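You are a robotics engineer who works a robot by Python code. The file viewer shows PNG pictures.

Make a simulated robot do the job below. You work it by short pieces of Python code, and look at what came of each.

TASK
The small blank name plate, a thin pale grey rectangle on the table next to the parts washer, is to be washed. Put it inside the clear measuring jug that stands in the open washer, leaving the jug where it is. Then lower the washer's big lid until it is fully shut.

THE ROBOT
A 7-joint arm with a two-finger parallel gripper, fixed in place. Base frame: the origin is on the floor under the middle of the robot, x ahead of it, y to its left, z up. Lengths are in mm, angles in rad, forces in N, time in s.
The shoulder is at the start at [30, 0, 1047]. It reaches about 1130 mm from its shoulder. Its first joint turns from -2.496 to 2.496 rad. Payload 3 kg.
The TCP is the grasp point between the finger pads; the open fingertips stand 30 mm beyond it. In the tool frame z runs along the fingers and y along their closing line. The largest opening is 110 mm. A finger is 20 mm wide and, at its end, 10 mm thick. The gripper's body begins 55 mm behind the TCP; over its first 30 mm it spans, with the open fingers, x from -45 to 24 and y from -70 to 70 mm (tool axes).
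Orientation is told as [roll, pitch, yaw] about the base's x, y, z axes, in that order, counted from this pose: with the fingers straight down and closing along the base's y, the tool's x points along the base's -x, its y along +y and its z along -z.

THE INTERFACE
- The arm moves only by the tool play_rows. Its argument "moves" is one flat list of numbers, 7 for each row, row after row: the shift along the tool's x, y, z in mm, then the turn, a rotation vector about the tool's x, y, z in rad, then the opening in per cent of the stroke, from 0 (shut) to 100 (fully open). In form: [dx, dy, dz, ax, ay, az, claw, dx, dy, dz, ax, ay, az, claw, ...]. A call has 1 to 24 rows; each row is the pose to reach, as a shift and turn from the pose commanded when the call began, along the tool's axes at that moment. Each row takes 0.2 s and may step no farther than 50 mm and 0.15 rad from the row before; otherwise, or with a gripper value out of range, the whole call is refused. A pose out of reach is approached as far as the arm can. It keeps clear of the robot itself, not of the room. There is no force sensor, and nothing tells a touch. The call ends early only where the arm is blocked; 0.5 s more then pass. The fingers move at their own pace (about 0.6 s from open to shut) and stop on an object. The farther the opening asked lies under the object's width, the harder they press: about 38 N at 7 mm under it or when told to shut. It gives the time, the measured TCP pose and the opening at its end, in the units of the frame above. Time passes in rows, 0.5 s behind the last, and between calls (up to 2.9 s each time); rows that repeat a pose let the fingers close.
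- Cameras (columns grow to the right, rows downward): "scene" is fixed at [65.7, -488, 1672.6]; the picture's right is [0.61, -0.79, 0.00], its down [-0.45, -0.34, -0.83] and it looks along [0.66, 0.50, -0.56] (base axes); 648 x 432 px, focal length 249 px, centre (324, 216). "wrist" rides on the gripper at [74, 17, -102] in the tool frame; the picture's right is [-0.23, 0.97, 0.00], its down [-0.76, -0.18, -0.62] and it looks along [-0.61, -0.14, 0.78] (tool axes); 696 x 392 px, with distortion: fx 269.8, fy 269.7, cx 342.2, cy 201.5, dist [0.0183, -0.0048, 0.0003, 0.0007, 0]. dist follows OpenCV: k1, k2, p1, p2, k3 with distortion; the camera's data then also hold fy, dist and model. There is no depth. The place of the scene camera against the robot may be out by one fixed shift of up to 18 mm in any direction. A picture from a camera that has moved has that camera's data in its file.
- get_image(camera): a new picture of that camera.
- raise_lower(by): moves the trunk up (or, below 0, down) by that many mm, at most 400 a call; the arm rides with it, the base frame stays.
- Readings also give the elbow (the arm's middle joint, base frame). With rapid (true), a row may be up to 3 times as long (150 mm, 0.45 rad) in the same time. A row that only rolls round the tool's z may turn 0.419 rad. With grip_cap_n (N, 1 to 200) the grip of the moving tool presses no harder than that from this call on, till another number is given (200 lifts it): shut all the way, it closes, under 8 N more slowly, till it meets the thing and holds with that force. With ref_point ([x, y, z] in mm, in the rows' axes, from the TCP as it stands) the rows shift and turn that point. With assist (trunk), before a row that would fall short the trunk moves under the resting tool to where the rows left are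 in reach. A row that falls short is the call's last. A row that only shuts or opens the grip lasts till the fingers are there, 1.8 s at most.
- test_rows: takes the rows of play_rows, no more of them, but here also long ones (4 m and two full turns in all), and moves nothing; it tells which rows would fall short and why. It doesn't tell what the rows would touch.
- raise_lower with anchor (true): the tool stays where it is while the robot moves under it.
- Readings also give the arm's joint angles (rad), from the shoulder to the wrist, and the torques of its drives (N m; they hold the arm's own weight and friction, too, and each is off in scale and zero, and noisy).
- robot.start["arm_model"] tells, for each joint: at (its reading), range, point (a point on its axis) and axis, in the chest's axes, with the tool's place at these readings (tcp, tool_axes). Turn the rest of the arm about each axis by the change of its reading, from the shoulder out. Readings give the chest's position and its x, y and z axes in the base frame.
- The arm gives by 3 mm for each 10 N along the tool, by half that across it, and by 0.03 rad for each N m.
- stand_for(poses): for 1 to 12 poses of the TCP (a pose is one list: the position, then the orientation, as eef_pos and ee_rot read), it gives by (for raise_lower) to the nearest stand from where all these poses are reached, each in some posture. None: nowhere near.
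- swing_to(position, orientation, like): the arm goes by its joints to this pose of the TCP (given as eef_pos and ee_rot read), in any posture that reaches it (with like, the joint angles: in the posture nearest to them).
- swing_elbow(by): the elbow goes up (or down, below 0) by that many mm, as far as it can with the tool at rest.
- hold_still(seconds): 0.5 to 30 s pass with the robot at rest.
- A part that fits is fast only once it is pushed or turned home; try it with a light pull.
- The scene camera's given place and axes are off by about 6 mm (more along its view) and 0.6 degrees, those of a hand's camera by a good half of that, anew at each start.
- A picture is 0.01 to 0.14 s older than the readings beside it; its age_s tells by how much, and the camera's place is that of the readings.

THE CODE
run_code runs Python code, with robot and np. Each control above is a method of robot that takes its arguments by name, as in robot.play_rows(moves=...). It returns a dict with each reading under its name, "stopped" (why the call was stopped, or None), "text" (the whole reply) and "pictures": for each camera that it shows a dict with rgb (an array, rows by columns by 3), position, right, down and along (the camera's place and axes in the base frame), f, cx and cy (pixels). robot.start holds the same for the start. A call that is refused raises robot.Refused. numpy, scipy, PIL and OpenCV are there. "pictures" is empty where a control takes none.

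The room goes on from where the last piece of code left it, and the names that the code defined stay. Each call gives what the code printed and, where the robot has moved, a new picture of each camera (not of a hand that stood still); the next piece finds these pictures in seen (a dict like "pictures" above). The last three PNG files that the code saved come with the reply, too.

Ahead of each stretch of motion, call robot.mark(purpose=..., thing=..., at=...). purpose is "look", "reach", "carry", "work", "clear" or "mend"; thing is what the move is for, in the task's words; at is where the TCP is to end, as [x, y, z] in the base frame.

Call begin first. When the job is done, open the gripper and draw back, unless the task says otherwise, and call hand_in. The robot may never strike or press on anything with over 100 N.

Request:
begin()

```text
The code runs in /workdir/runs/start0.
t: 0.0
eef_pos: [368.3, -44.1, 1424.1]
ee_rot: [0.001, 0.0, 0.0]
width: 109.9
joint angles: [-0.054, -0.024, 0.096, 0.332, -0.201, 0.628, 0.007]
joint torques: [0.45, -9.94, -2.65, -6.12, 0.07, -0.17, 0.04]
elbow: [127.7, -48.3, 1660.3]
trunk travel left (down, up): [-425.0, 65.0]
chest position: [-0.7, -0.9, 1129.5]
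chest axes: [[1.0, 0.0, -0.0003], [0.0, 1.0, 0.0], [0.0003, 0.0, 1.0]]
at 0 s; pictures: scene, wrist
```

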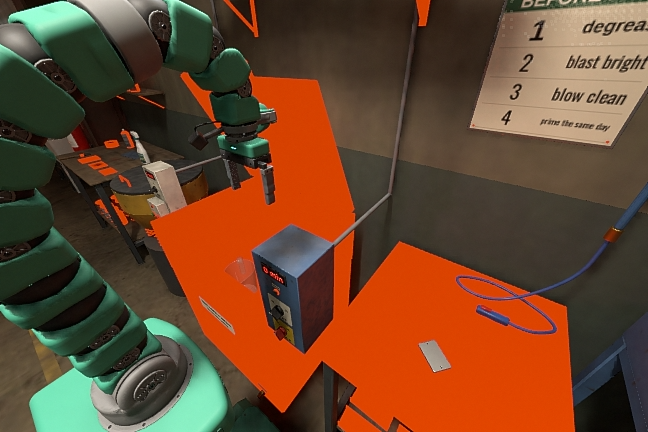

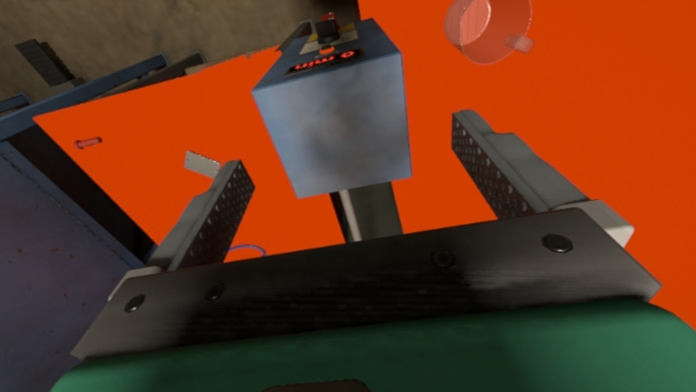

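```python
import numpy as np, cv2, json
from PIL import Image
s=robot.start
print(s.keys())
for k,v in s.items():
    if k not in ('pictures',):
        print(k, v)
for c,p in s['pictures'].items():
    print(c,{k:(v if k!='rgb' else v.shape) for k,v in p.items()})
sc=s['pictures']['scene']['rgb']; wr=s['pictures']['wrist']['rgb']
Image.fromarray(sc).resize((648*3,432*3),Image.LANCZOS).save('scene_big.png')
Image.fromarray(wr).resize((696*2,392*2),Image.LANCZOS).save('wrist_big.png')
```

```text
dict_keys(['stopped', 'text', 't', 'eef_pos', 'ee_rot', 'width', 'joint angles', 'joint torques', 'elbow', 'trunk travel left (down, up)', 'chest position', 'chest axes', 'pictures', 'arm_model'])
stopped None
text t: 0.0
eef_pos: [368.3, -44.1, 1424.1]
ee_rot: [0.001, 0.0, 0.0]
width: 109.9
joint angles: [-0.054, -0.024, 0.096, 0.332, -0.201, 0.628, 0.007]
joint torques: [0.45, -9.94, -2.65, -6.12, 0.07, -0.17, 0.04]
elbow: [127.7, -48.3, 1660.3]
trunk travel left (down, up): [-425.0, 65.0]
chest position: [-0.7, -0.9, 1129.5]
chest axes: [[1.0, 0.0, -0.0003], [0.0, 1.0, 0.0], [0.0003, 0.0, 1.0]]
t 0.0
eef_pos [368.3, -44.1, 1424.1]
ee_rot [0.001, 0.0, 0.0]
width 109.9
joint angles [-0.054, -0.024, 0.096, 0.332, -0.201, 0.628, 0.007]
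joint torques [0.45, -9.94, -2.65, -6.12, 0.07, -0.17, 0.04]
elbow [127.7, -48.3, 1660.3]
trunk travel left (down, up) [-425.0, 65.0]
chest position [-0.7, -0.9, 1129.5]
chest axes [[1.0, 0.0, -0.0003], [0.0, 1.0, 0.0], [0.0003, 0.0, 1.0]]
arm_model {'at': [-0.05463, -0.02409, 0.09599, 0.33144, -0.20089, 0.62779, 0.00681], 'range': [[-2.46091, 2.46091], [-0.41888, 0.64577], [-0.62832, 0.62832], [-0.29671, 0.64577], [-2.86234, 2.86234], [-0.68068, 0.68068], [-3.00197, 3.00197]], 'point': [[29.7, 0.0, -83.5], [24.5, -0.3, 145.3], [14.5, -7.7, 288.6], [127.7, -46.6, 528.9], [196.2, -46.2, 551.0], [367.0, -45.1, 489.9], [367.0, -45.1, 429.9]], 'axis': [[0.0003, 0.0, -1.0], [-0.1639, 2.9955, -0.0001], [1.9918, 0.109, 0.1447], [-0.2696, 3.9177, 0.7609], [0.9515, 0.0057, 0.3077], [-0.0183, 2.9999, 0.001], [0.0, 0.0003, -1.0]], 'slides': [False, False, False, False, False, False, False], 'tcp': [367.0, -45.1, 294.9], 'tool_axes': [[-1.0, 0.0007, 0.0], [0.0007, 1.0, 0.0003], [0.0, 0.0003, -1.0]]}
scene {'position': array([  65.7, -488. , 1672.6]), 'right': array([ 0.6067, -0.7949,  0.    ]), 'down': array([-0.4455, -0.34  , -0.8282]), 'along': array([ 0.6584,  0.5025, -0.5604]), 'f': 248.7, 'cx': 324.0, 'cy': 216.0, 'age_s': 0.046, 'rgb': (432, 648, 3)}
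wrist {'position': array([ 294.7,  -27.6, 1524.6]), 'right': array([ 2.263e-01,  9.741e-01, -3.000e-04]), 'down': array([ 0.7626, -0.1771,  0.6221]), 'along': array([ 0.606 , -0.141 , -0.7828]), 'f': 269.8, 'cx': 342.2, 'cy': 201.5, 'fy': 269.7, 'dist': array([ 0.0183, -0.0048,  0.0003,  0.0007,  0.    ]), 'model': 'radial', 'age_s': 0.041, 'rgb': (392, 696, 3)}
at 0 s; pictures: scene_big.png, wrist_big.png
```

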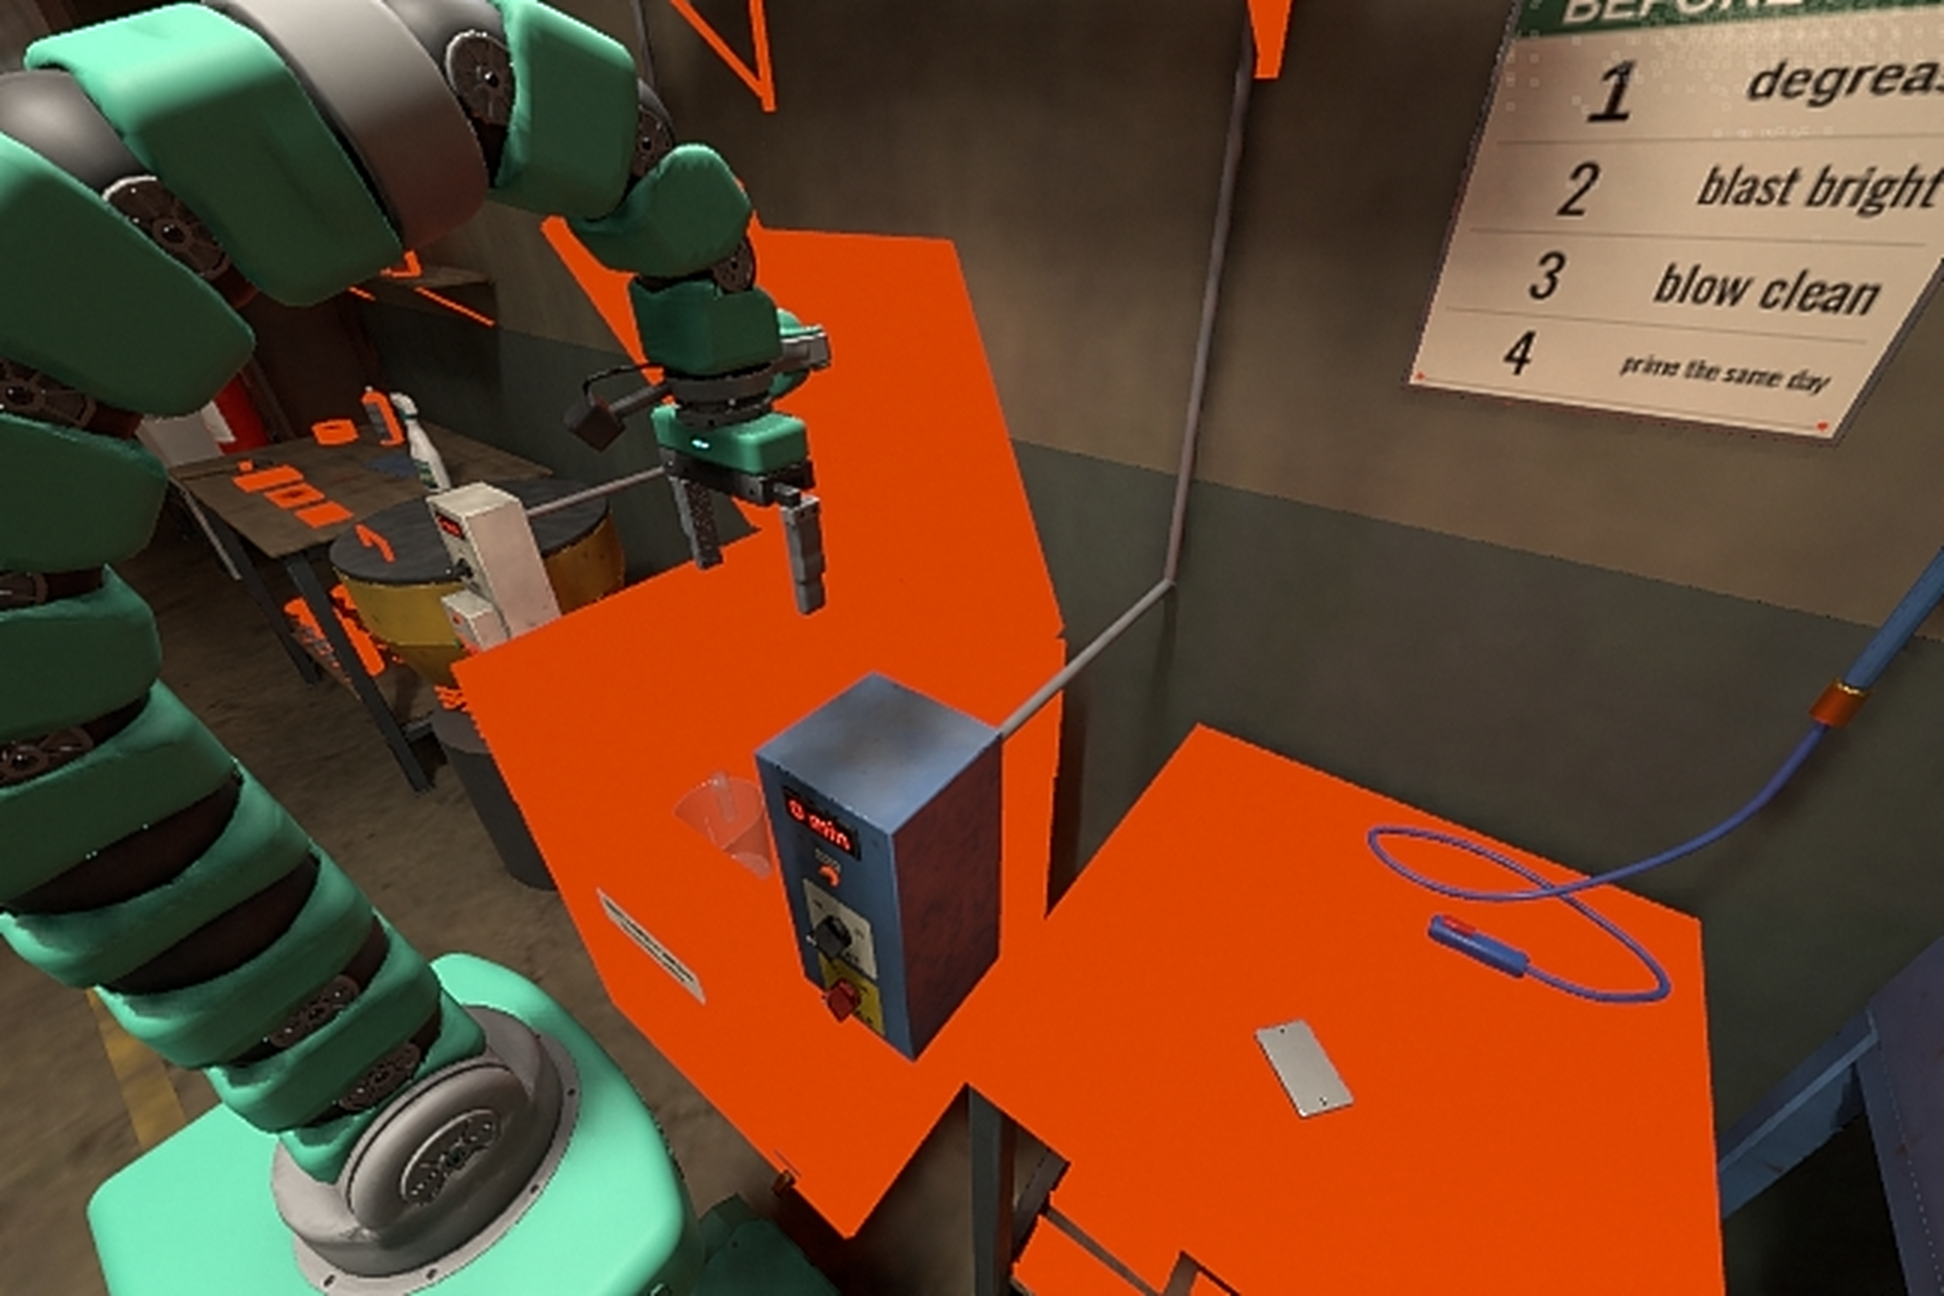

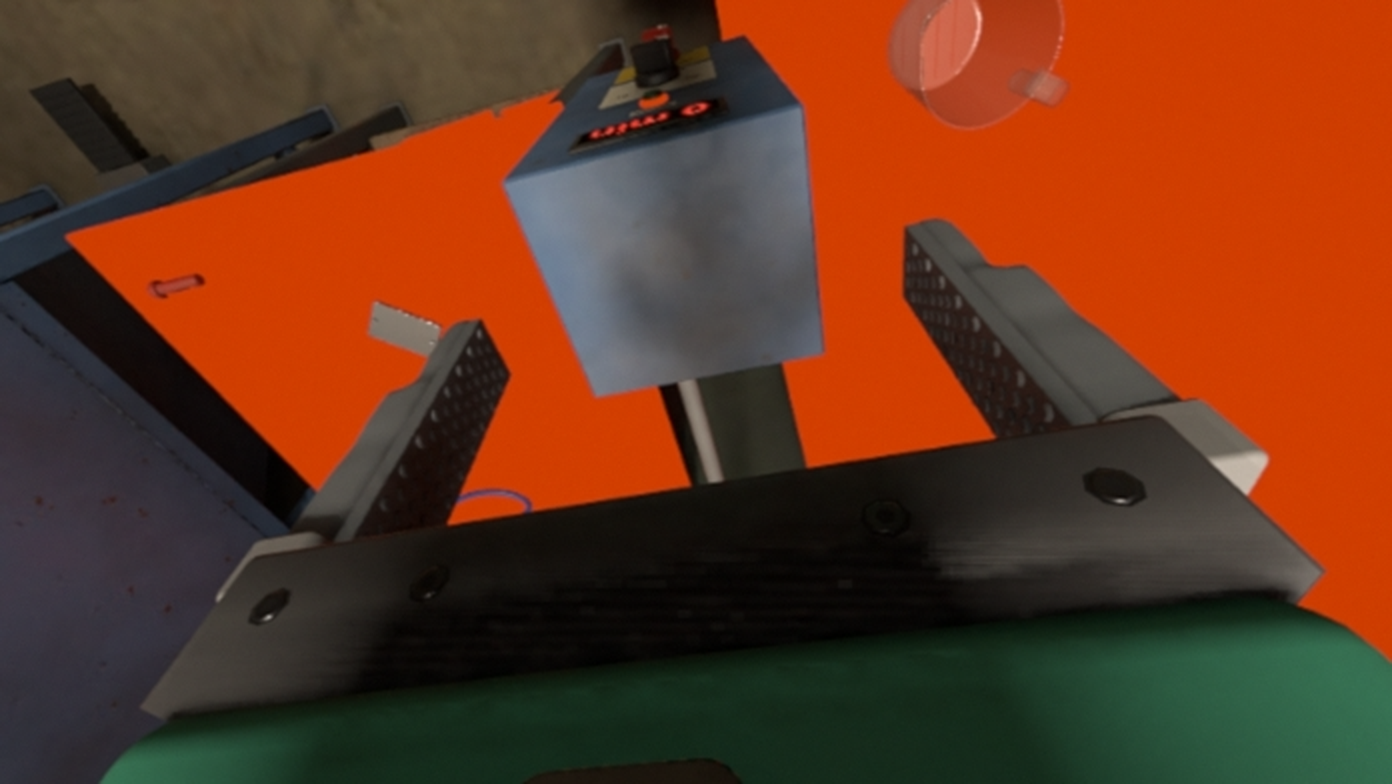

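```python
def stretch(img,name,scale=3):
    f=img.astype(np.float32)
    m=(f[...,0]>150)&(f[...,2]<40)&(f[...,1]<110)&(f[...,1]>30)
    print(name, f[m].mean(0), f[m].std(0))
    g=cv2.GaussianBlur(f,(0,0),1.2)
    mu=np.median(f[m],0)
    o=np.clip((g-mu)*14+128,0,255).astype(np.uint8)
    Image.fromarray(o).resize((img.shape[1]*scale,img.shape[0]*scale),Image.BICUBIC).save(name)
stretch(sc,'sc_st.png',2); stretch(wr,'wr_st.png',2)
```

```text
sc_st.png [217.6765     67.1501      2.0781946] [7.3104997 2.830004  6.436294 ]
wr_st.png [206.34814    61.556583    2.0163505] [7.300009 1.627132 6.411034]
at 0 s; pictures: sc_st.png, wr_st.png
```

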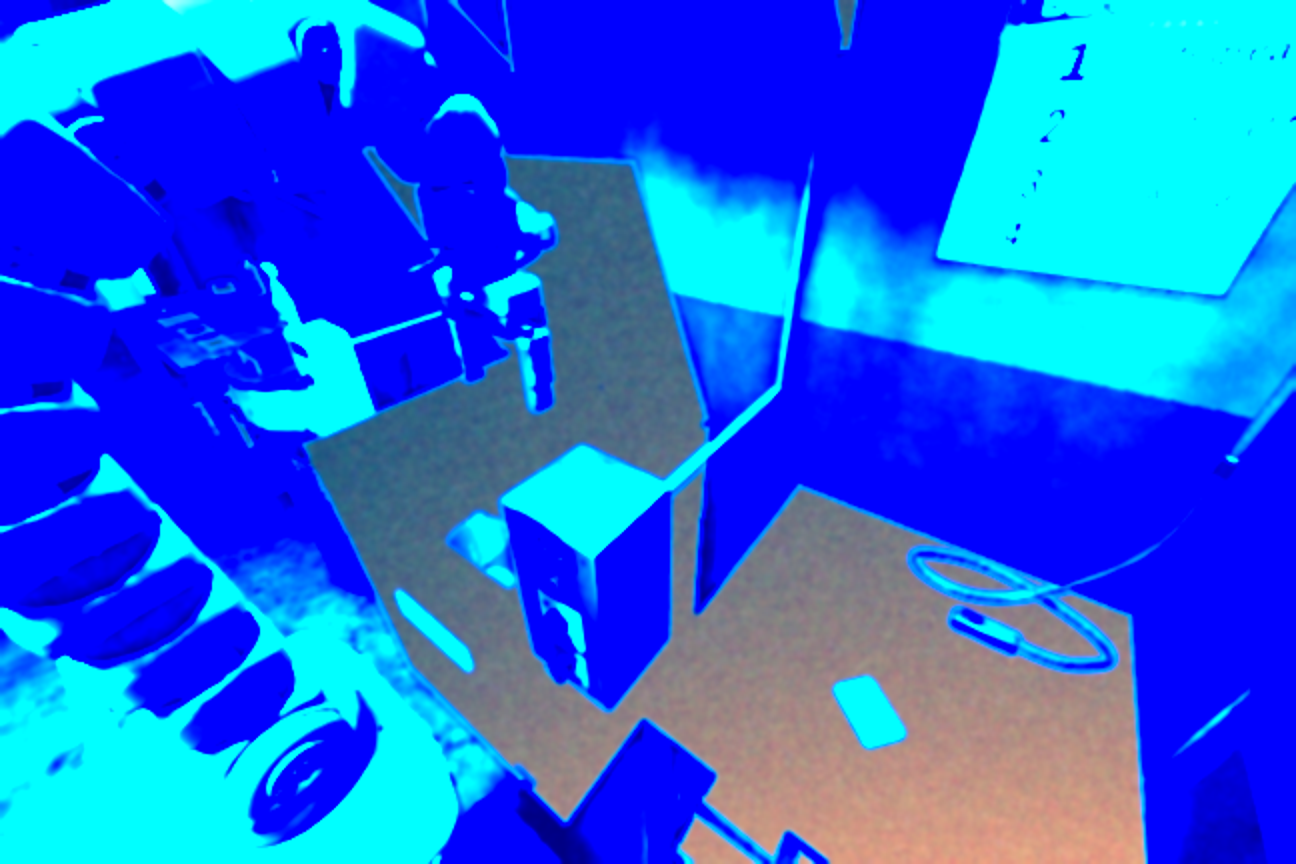

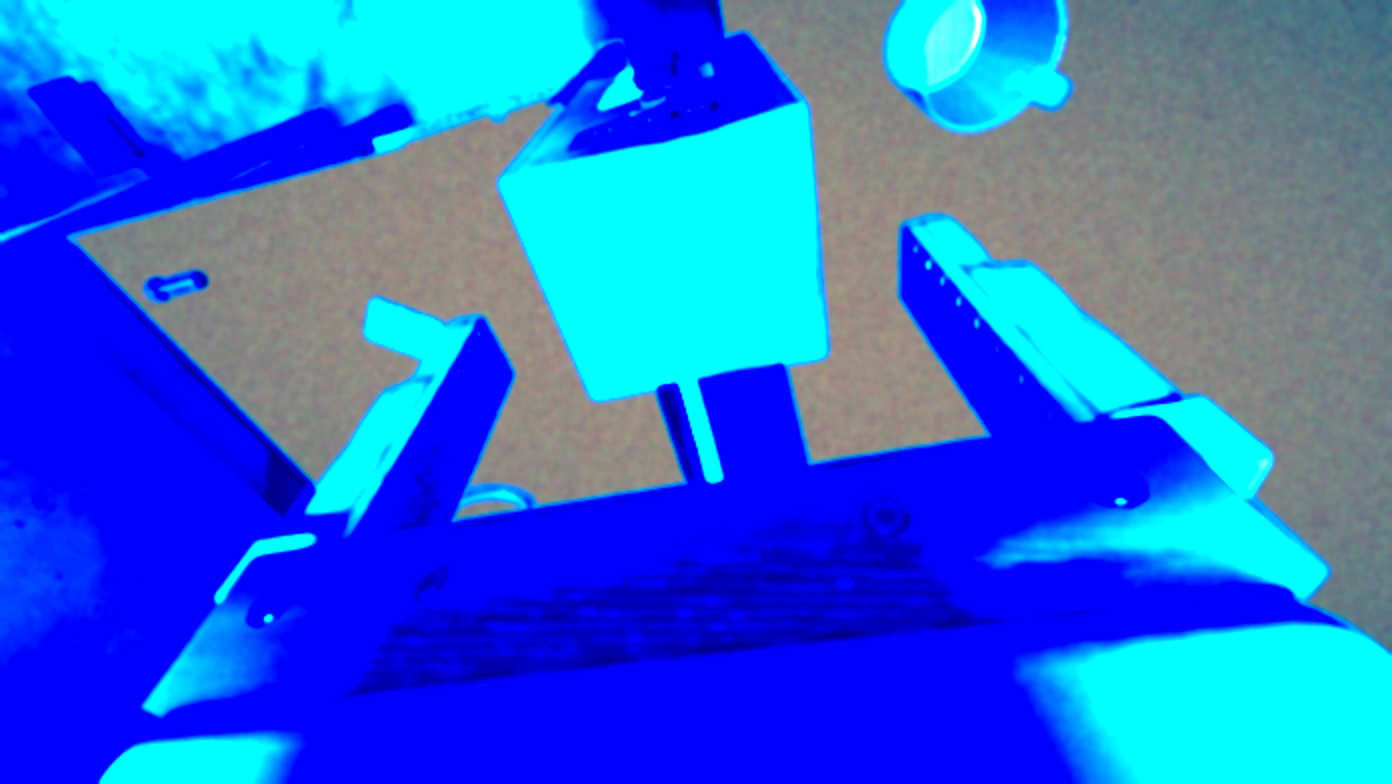

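```python
def grab(cam,n=6):
    ims=[]
    for i in range(n):
        r=robot.get_image(camera=cam)
        p=r['pictures'][cam]; ims.append(p['rgb'].astype(np.float32))
    p=dict(p); p['rgb']=np.clip(np.mean(ims,0),0,255).astype(np.uint8); p['f32']=np.mean(ims,0)
    return p
def ray(p,u,v):
    if 'dist' in p:
        K=np.array([[p['f'],0,p['cx']],[0,p['fy'],p['cy']],[0,0,1]])
        x,y=cv2.undistortPoints(np.array([[[u,v]]],np.float64),K,np.array(p['dist']))[0,0]
    else:
        x=(u-p['cx'])/p['f']; y=(v-p['cy'])/p['f']
    d=x*np.array(p['right'])+y*np.array(p['down'])+np.array(p['along'])
    return np.array(p['position'],float), d/np.linalg.norm(d)
def proj(p,P):
    P=np.atleast_2d(np.array(P,float))-np.array(p['position'])
    z=P@np.array(p['along']); x=P@np.array(p['right'])/z; y=P@np.array(p['down'])/z
    if 'dist' in p:
        k1,k2,p1,p2,k3=p['dist']; r2=x*x+y*y; k=1+k1*r2+k2*r2**2+k3*r2**3
        xd=x*k+2*p1*x*y+p2*(r2+2*x*x); yd=y*k+p1*(r2+2*y*y)+2*p2*x*y
        return np.c_[p['f']*xd+p['cx'],p['fy']*yd+p['cy']]
    return np.c_[p['f']*x+p['cx'],p['f']*y+p['cy']]
def tri(*obs):
    A=np.zeros((3,3));b=np.zeros(3);rs=[]
    for p,u,v in obs:
        o,d=ray(p,u,v);M=np.eye(3)-np.outer(d,d);A+=M;b+=M@o;rs.append((o,M))
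    P=np.linalg.solve(A,b)
    return P,[float(np.linalg.norm(M@(P-o))) for o,M in rs]
def onplane(p,u,v,axis,val):
    o,d=ray(p,u,v); return o+d*(val-o[axis])/d[axis]
from PIL import ImageDraw
def crop(p,x0,y0,x1,y1,name,k=8,step=10,marks=None):
    im=Image.fromarray(p['rgb'][y0:y1,x0:x1]).resize(((x1-x0)*k,(y1-y0)*k),Image.BICUBIC)
    d=ImageDraw.Draw(im)
    for x in range((x0//step+1)*step,x1,step):
        X=(x-x0+0.5)*k; d.line([(X,0),(X,8)],fill=(255,255,255)); d.text((X+2,8),str(x),fill=(255,255,255))
    for y in range((y0//step+1)*step,y1,step):
        Y=(y-y0+0.5)*k; d.line([(0,Y),(8,Y)],fill=(255,255,255)); d.text((10,Y-5),str(y),fill=(255,255,255))
    for x in range((x0//step+1)*step,x1,step):
        for y in range((y0//step+1)*step,y1,step):
            X=(x-x0+0.5)*k;Y=(y-y0+0.5)*k; d.ellipse([X-1,Y-1,X+1,Y+1],fill=(0,255,255))
    if marks is not None:
        for u,v in marks:
            X=(u-x0+0.5)*k;Y=(v-y0+0.5)*k; d.ellipse([X-3,Y-3,X+3,Y+3],outline=(0,255,0))
    im.save(name)
S0=grab('scene',8); W0=grab('wrist',8)
crop(S0,140,180,370,420,'a.png',k=6)
crop(S0,380,230,590,400,'b.png',k=7)
crop(W0,150,0,560,240,'c.png',k=4,step=20)
```

```text
at 0 s; pictures: a.png, b.png, c.png
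```

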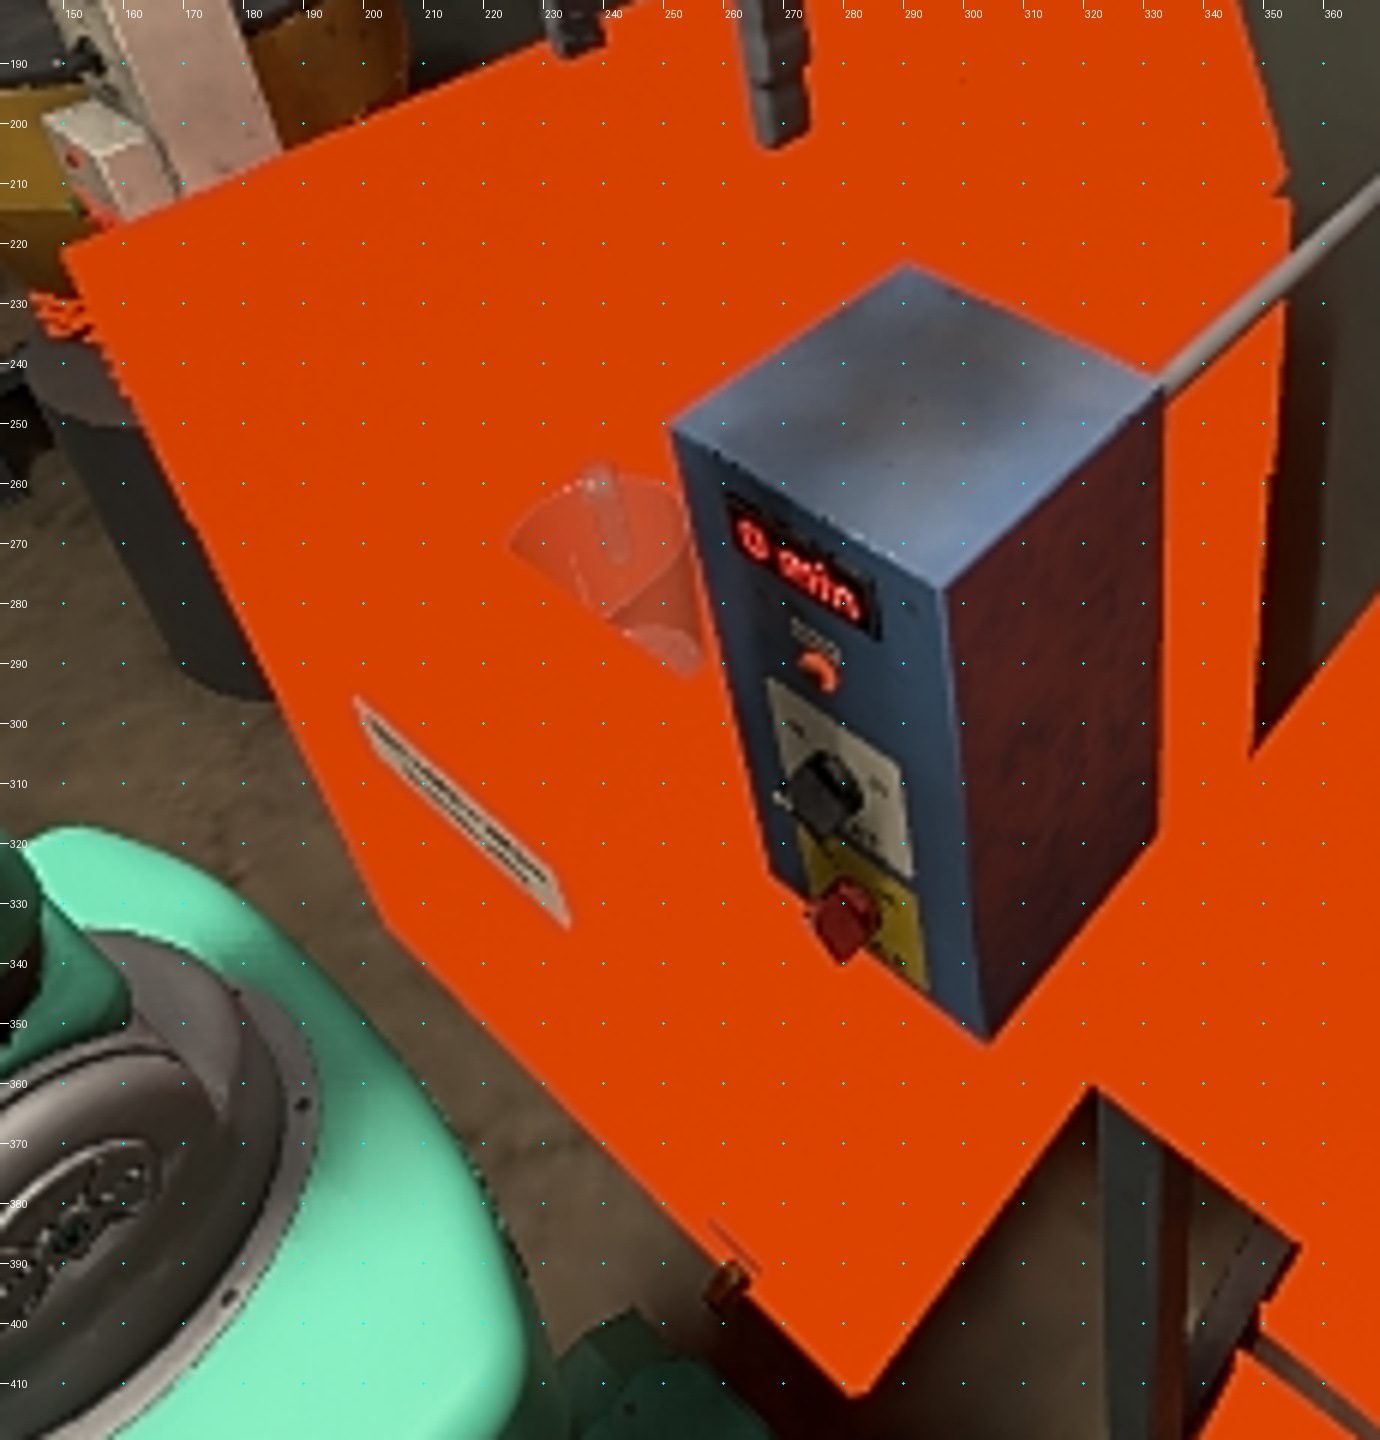

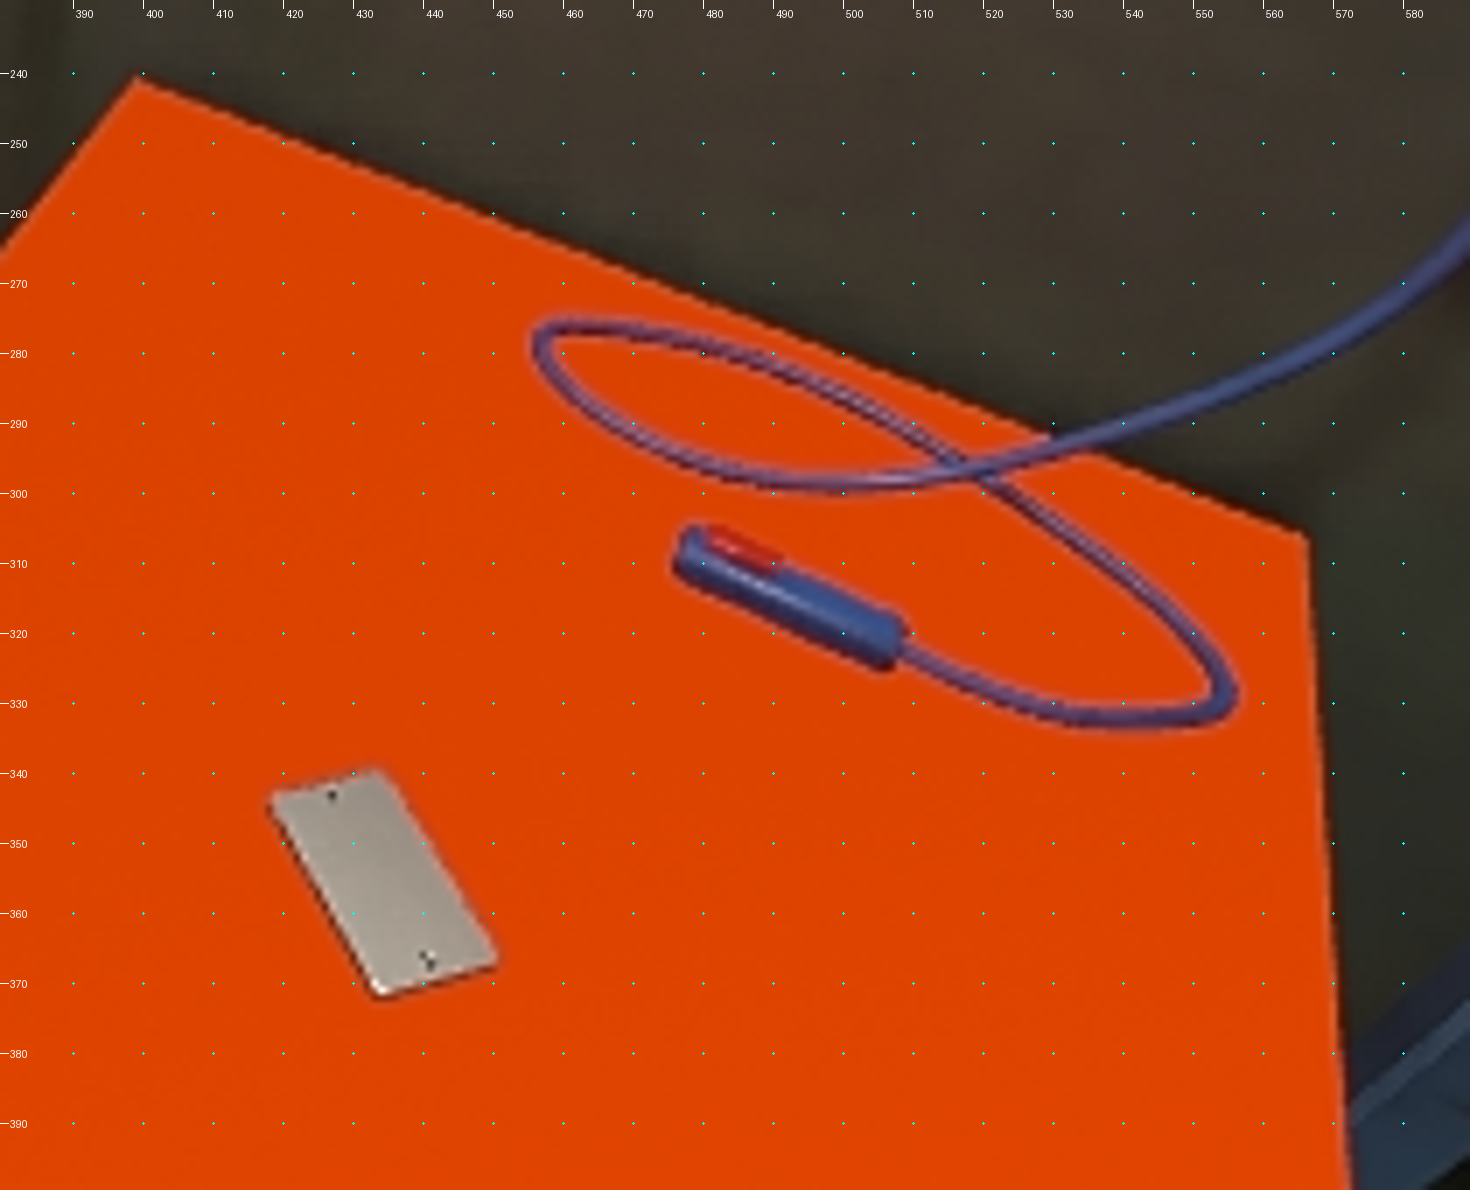

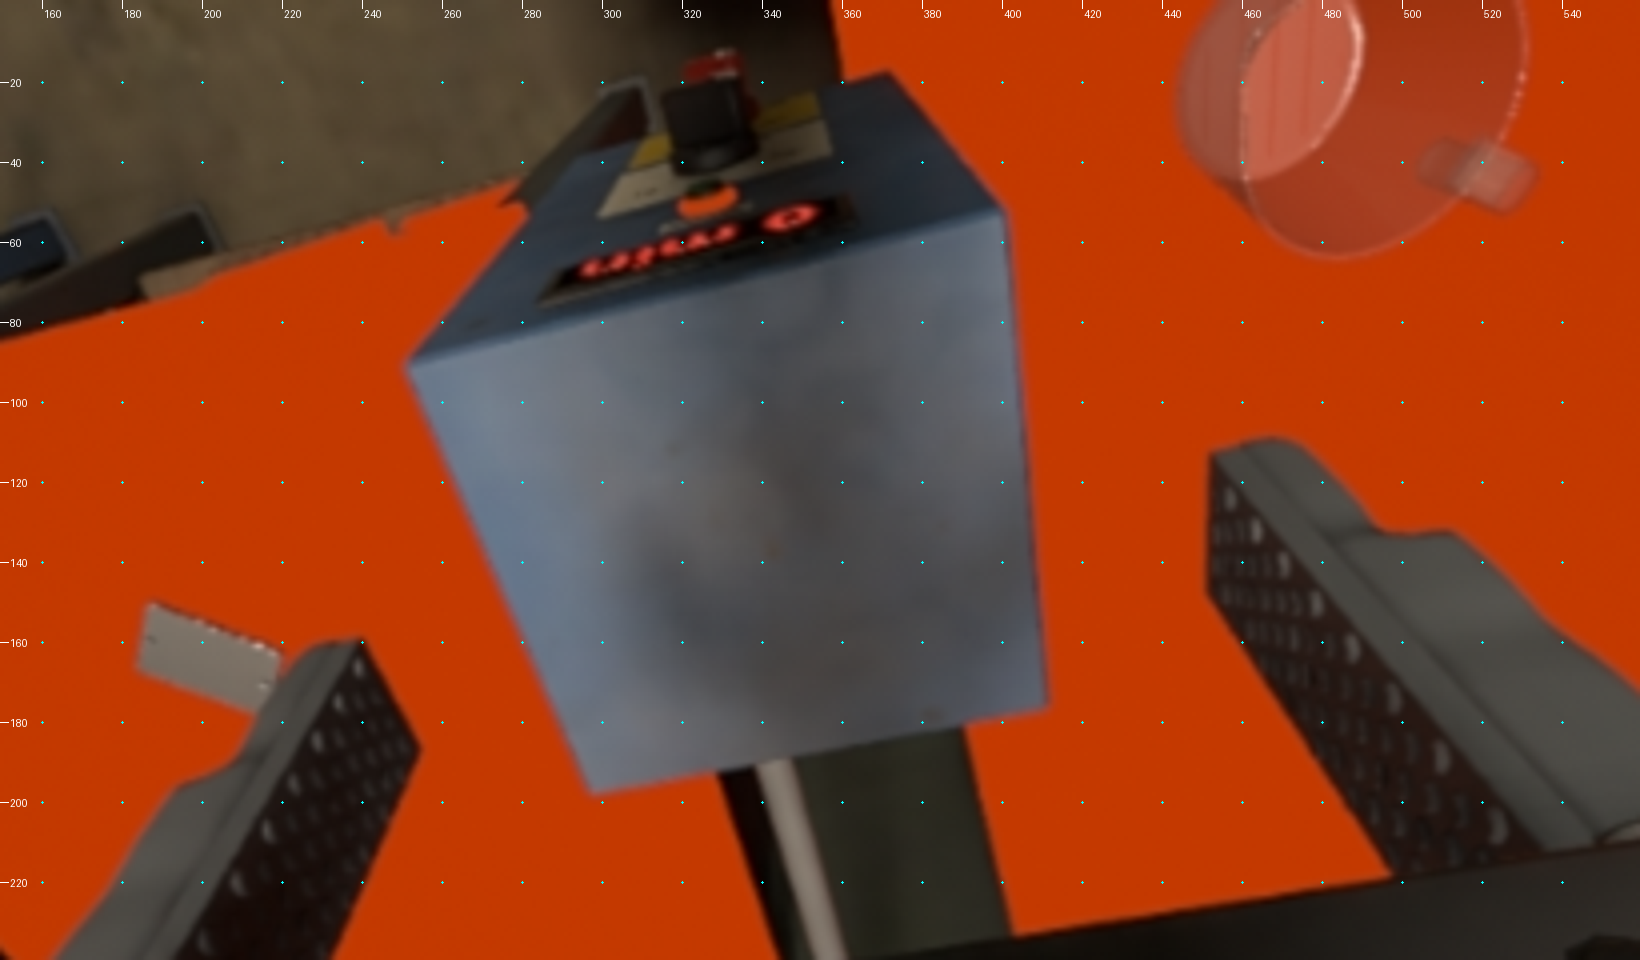

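```python
np.set_printoptions(precision=1,suppress=True)
pairs={
'box FL top':((251,250.3),(401,52.5)),
'box FR top':((296.5,277.5),(250.5,91)),
'box BR top':((333,244),(297.5,198)),
'box BL top':((290.7,223.2),(411.5,176)),
'box FL bot':((267.7,325.3),(371.5,17)),
'plate near right':((433.3,372),(186.3,149.7)),
'plate far right':((451,366.7),(183,167)),
'plate near left':((417.5,343),(219.8,162.5)),
'hole r':((441,367.2),(187.3,159.3)),
'hole l':((427,343),(215.5,171)),
'jug handle':((239,258),(527,46)),
}
for k,(a,b) in pairs.items():
    P,e=tri((S0,*a),(W0,*b)); print(k,P,np.array(e))
print(proj(S0,[[368.3,-44.1-55,1394.1],[368.3,-44.1+55,1394.1]]))
print(proj(W0,[[358.3,-44.1-55,1394.1],[378.3,-44.1-55,1394.1],[358.3,-44.1+55,1394.1],[378.3,-44.1+55,1394.1]]))
crop(S0,170,50,370,230,'a.png',k=7)
crop(S0,300,340,600,432,'b.png',k=5)
crop(W0,0,0,330,280,'c.png',k=4,step=20)
```

```text
box FL top [ 372.    23.1 1173.3] [3.8 3.8]
box FR top [ 370.9 -161.8 1180.5] [4. 4.]
box BR top [ 540.3 -159.3 1178.8] [1.1 1.1]
box BL top [ 545.8   24.6 1171.9] [2.5 2.5]
box FL bot [368.4  20.3 795.9] [6.4 6.4]
plate near right [ 549.  -531.5  850.4] [7.4 7.4]
plate far right [ 595.  -570.   854.2] [7.5 7.5]
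plate near left [ 606.3 -461.   852.2] [7.9 7.9]
hole r [ 576.6 -546.   850.9] [7.7 7.7]
hole l [ 627.9 -486.8  851.7] [6.2 6.2]
jug handle [480.2 314.3 891.2] [5.5 5.5]
[[267.3 199.6]
 [236.6 185.7]]
[[243.2 165.6]
 [258.2 193.6]
 [446.3 122.4]
 [445.9 157. ]]
at 0 s; pictures: a.png, b.png, c.png
```

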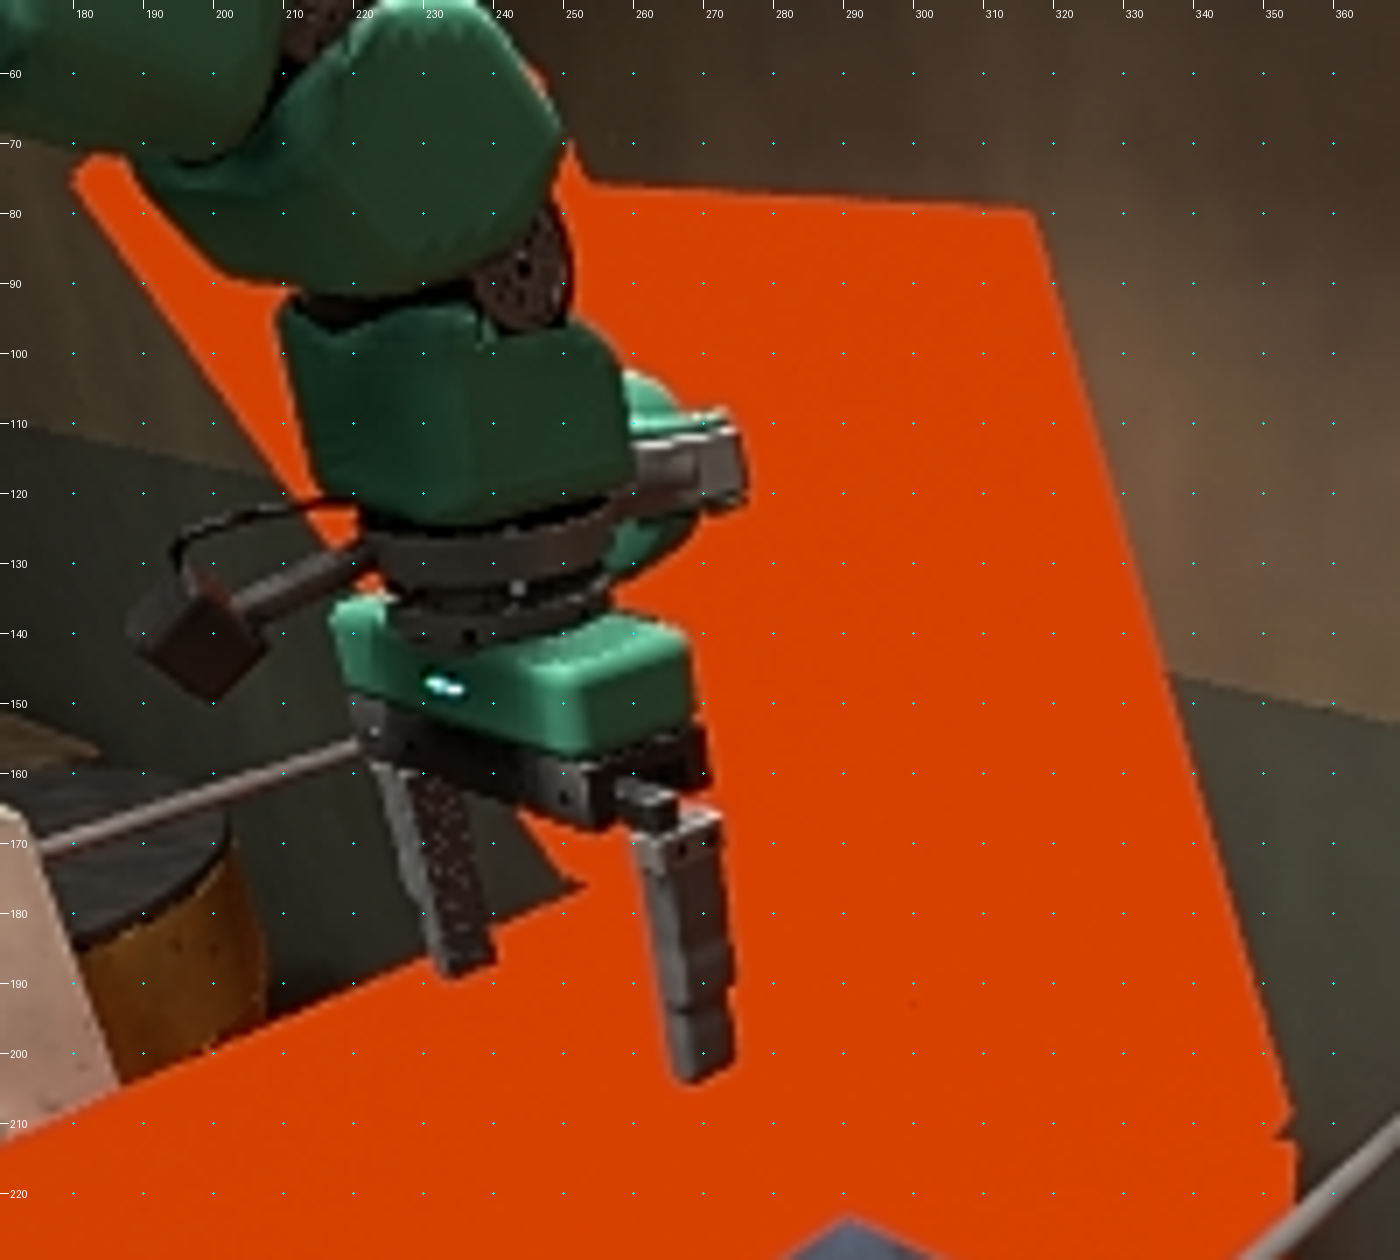

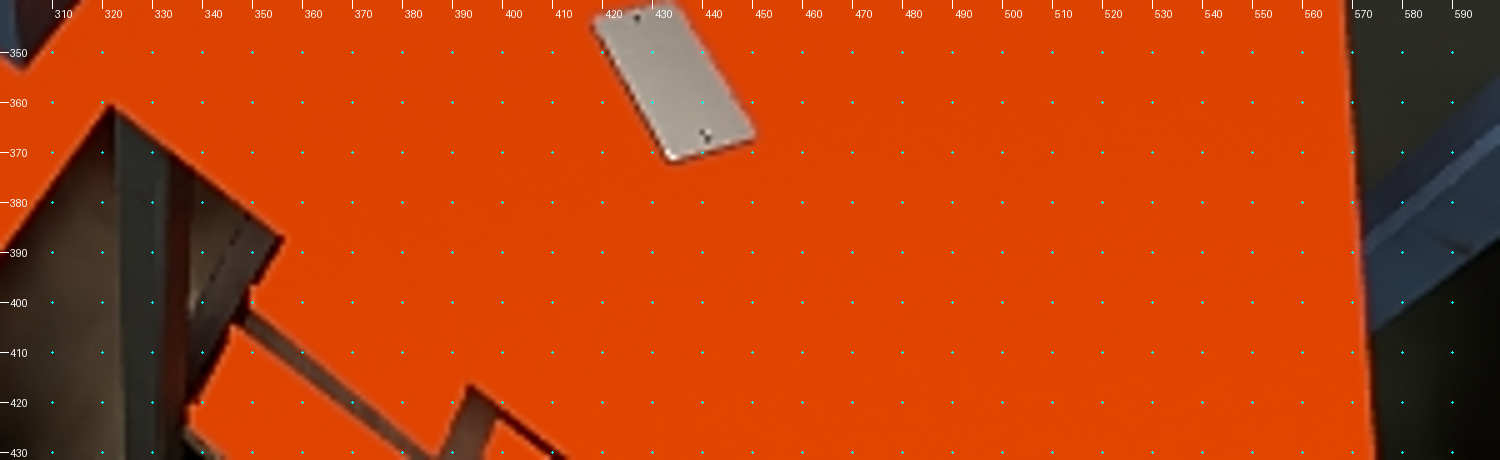

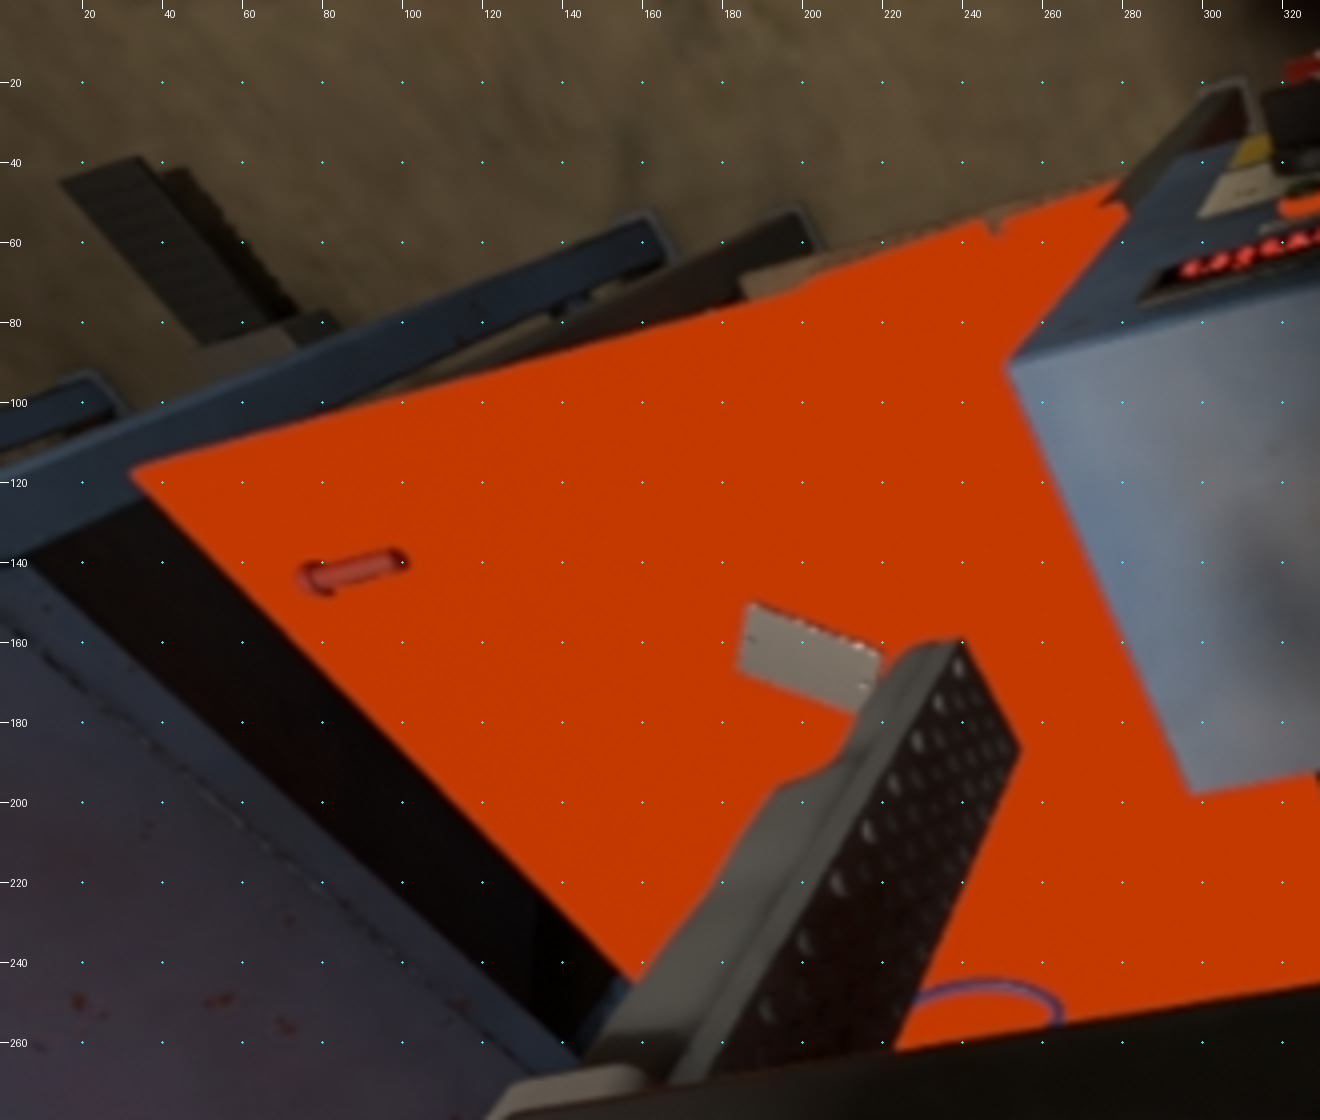

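```python
print(W0['position'],S0['position'])
r=robot.get_image(camera='wrist'); print(r['text'])
for y in (15,25,35):
    print('y',y,'lid top R',onplane(S0,317,79.5,1,y),'lid bot R',onplane(S0,354,208,1,y),'tank back R top',onplane(S0,354.5,212.5,1,y),'bottom FR',onplane(S0,282,412.5,1,y),'bottom R',onplane(S0,321.5,360.5,1,y),'back edge',onplane(S0,347.5,306,1,y))
for x in (340,355,370,385):
    print('x',x,'FL top',onplane(S0,149.7,221.3,0,x),'FL bot',onplane(S0,203.5,334,0,x),'FR bot',onplane(S0,282,412.5,0,x),'label',onplane(S0,198.5,295.5,0,x),onplane(S0,234.5,334.5,0,x))
for z in (0,50,100):
    print('z',z,onplane(S0,203.5,334,2,z),onplane(S0,282,412.5,2,z),onplane(S0,321.5,360.5,2,z), onplane(W0,357,0,2,z),onplane(W0,360,20,2,z),onplane(W0,390,181,2,z),onplane(W0,402,233,2,z))
print('table',[onplane(S0,u,v,2,851) for u,v in [(399,240.5),(566.5,306),(575,431),(321.5,360.5),(356,387),(347.5,306)]],onplane(W0,31.5,117.5,2,851))
```

```text
[ 294.7  -27.6 1524.6] [  65.7 -488.  1672.6]
taken
y 15 lid top R [ 692.    15.  1597.8] lid bot R [ 964.3   15.  1029.6] tank back R top [972.9  15.  999.1] bottom FR [344.4  15.   12.7] bottom R [698.1  15.   -1.6] back edge [982.1  15.  251.1]
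y 25 lid top R [ 704.4   25.  1596.3] lid bot R [ 982.1   25.  1016.8] tank back R top [990.9  25.  985.7] bottom FR [349.9  25.  -20.3] bottom R [710.7  25.  -34.9] back edge [1000.4   25.   222.8]
y 35 lid top R [ 716.9   35.  1594.8] lid bot R [1000.   35. 1004.] tank back R top [1008.9   35.   972.3] bottom FR [355.5  35.  -53.3] bottom R [723.3  35.  -68.2] back edge [1018.6   35.   194.6]
x 340 FL top [340.  802.4 963.8] FL bot [340.  813.6 -35.8] FR bot [340.    7.1  38.8] label [340.  551.2 594. ] [340.  266.5 522.6]
x 355 FL top [355.  872.9 925. ] FL bot [ 355.   884.8 -129.3] FR bot [355.   34.2 -50.5] label [355. 608. 535.] [355.  307.7 459.7]
x 370 FL top [370.  943.5 886.3] FL bot [ 370.   956.  -222.7] FR bot [ 370.    61.2 -139.9] label [370.  664.8 476. ] [370.  349.  396.8]
x 385 FL top [ 385.  1014.1  847.5] FL bot [ 385.  1027.1 -316.1] FR bot [ 385.    88.3 -229.2] label [385.  721.6 417. ] [385.  390.2 334. ]
z 0 [334.2 786.3   0. ] [346.5  18.8   0. ] [697.5  14.5   0. ] [359.7  25.    0. ] [435.9  24.4   0. ] [1374.9   54.8    0. ] [1893.7   88.1    0. ]
z 50 [326.2 748.2  50. ] [338.1   3.7  50. ] [678.6  -0.5  50. ] [357.5  23.2  50. ] [431.3  22.7  50. ] [1339.5   52.1   50. ] [1841.3   84.3   50. ]
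z 100 [318.2 710.1 100. ] [329.7 -11.5 100. ] [659.7 -15.5 100. ] [355.4  21.5 100. ] [426.6  21.  100. ] [1304.    49.4  100. ] [1788.8   80.5  100. ]
table [array([1086.3, -194.6,  851. ]), array([1105.7, -865.9,  851. ]), array([ 635.7, -870.2,  851. ]), array([ 376.1, -241.2,  851. ]), array([ 378.5, -367. ,  851. ]), array([ 595.4, -197.3,  851. ])] [ 373.8 -853.1  851. ]
at 0 s; pictures: none, as the robot has not moved
```

```python
def enh(p,ch=2,gain=3.0):
    q=dict(p); f=p['f32']; g=np.clip(f[...,ch]*gain,0,255).astype(np.uint8); q['rgb']=np.dstack([g,g,g]); return q
S0=grab('scene',16); W0=grab('wrist',16)
crop(enh(S0,2,2.2),215,248,270,300,'a.png',k=20,step=5)
crop(enh(W0,2,2.2),435,0,545,75,'b.png',k=12,step=5)
crop(S0,215,248,270,300,'c.png',k=20,step=5)
```

```text
at 0 s; pictures: a.png, b.png, c.png
```

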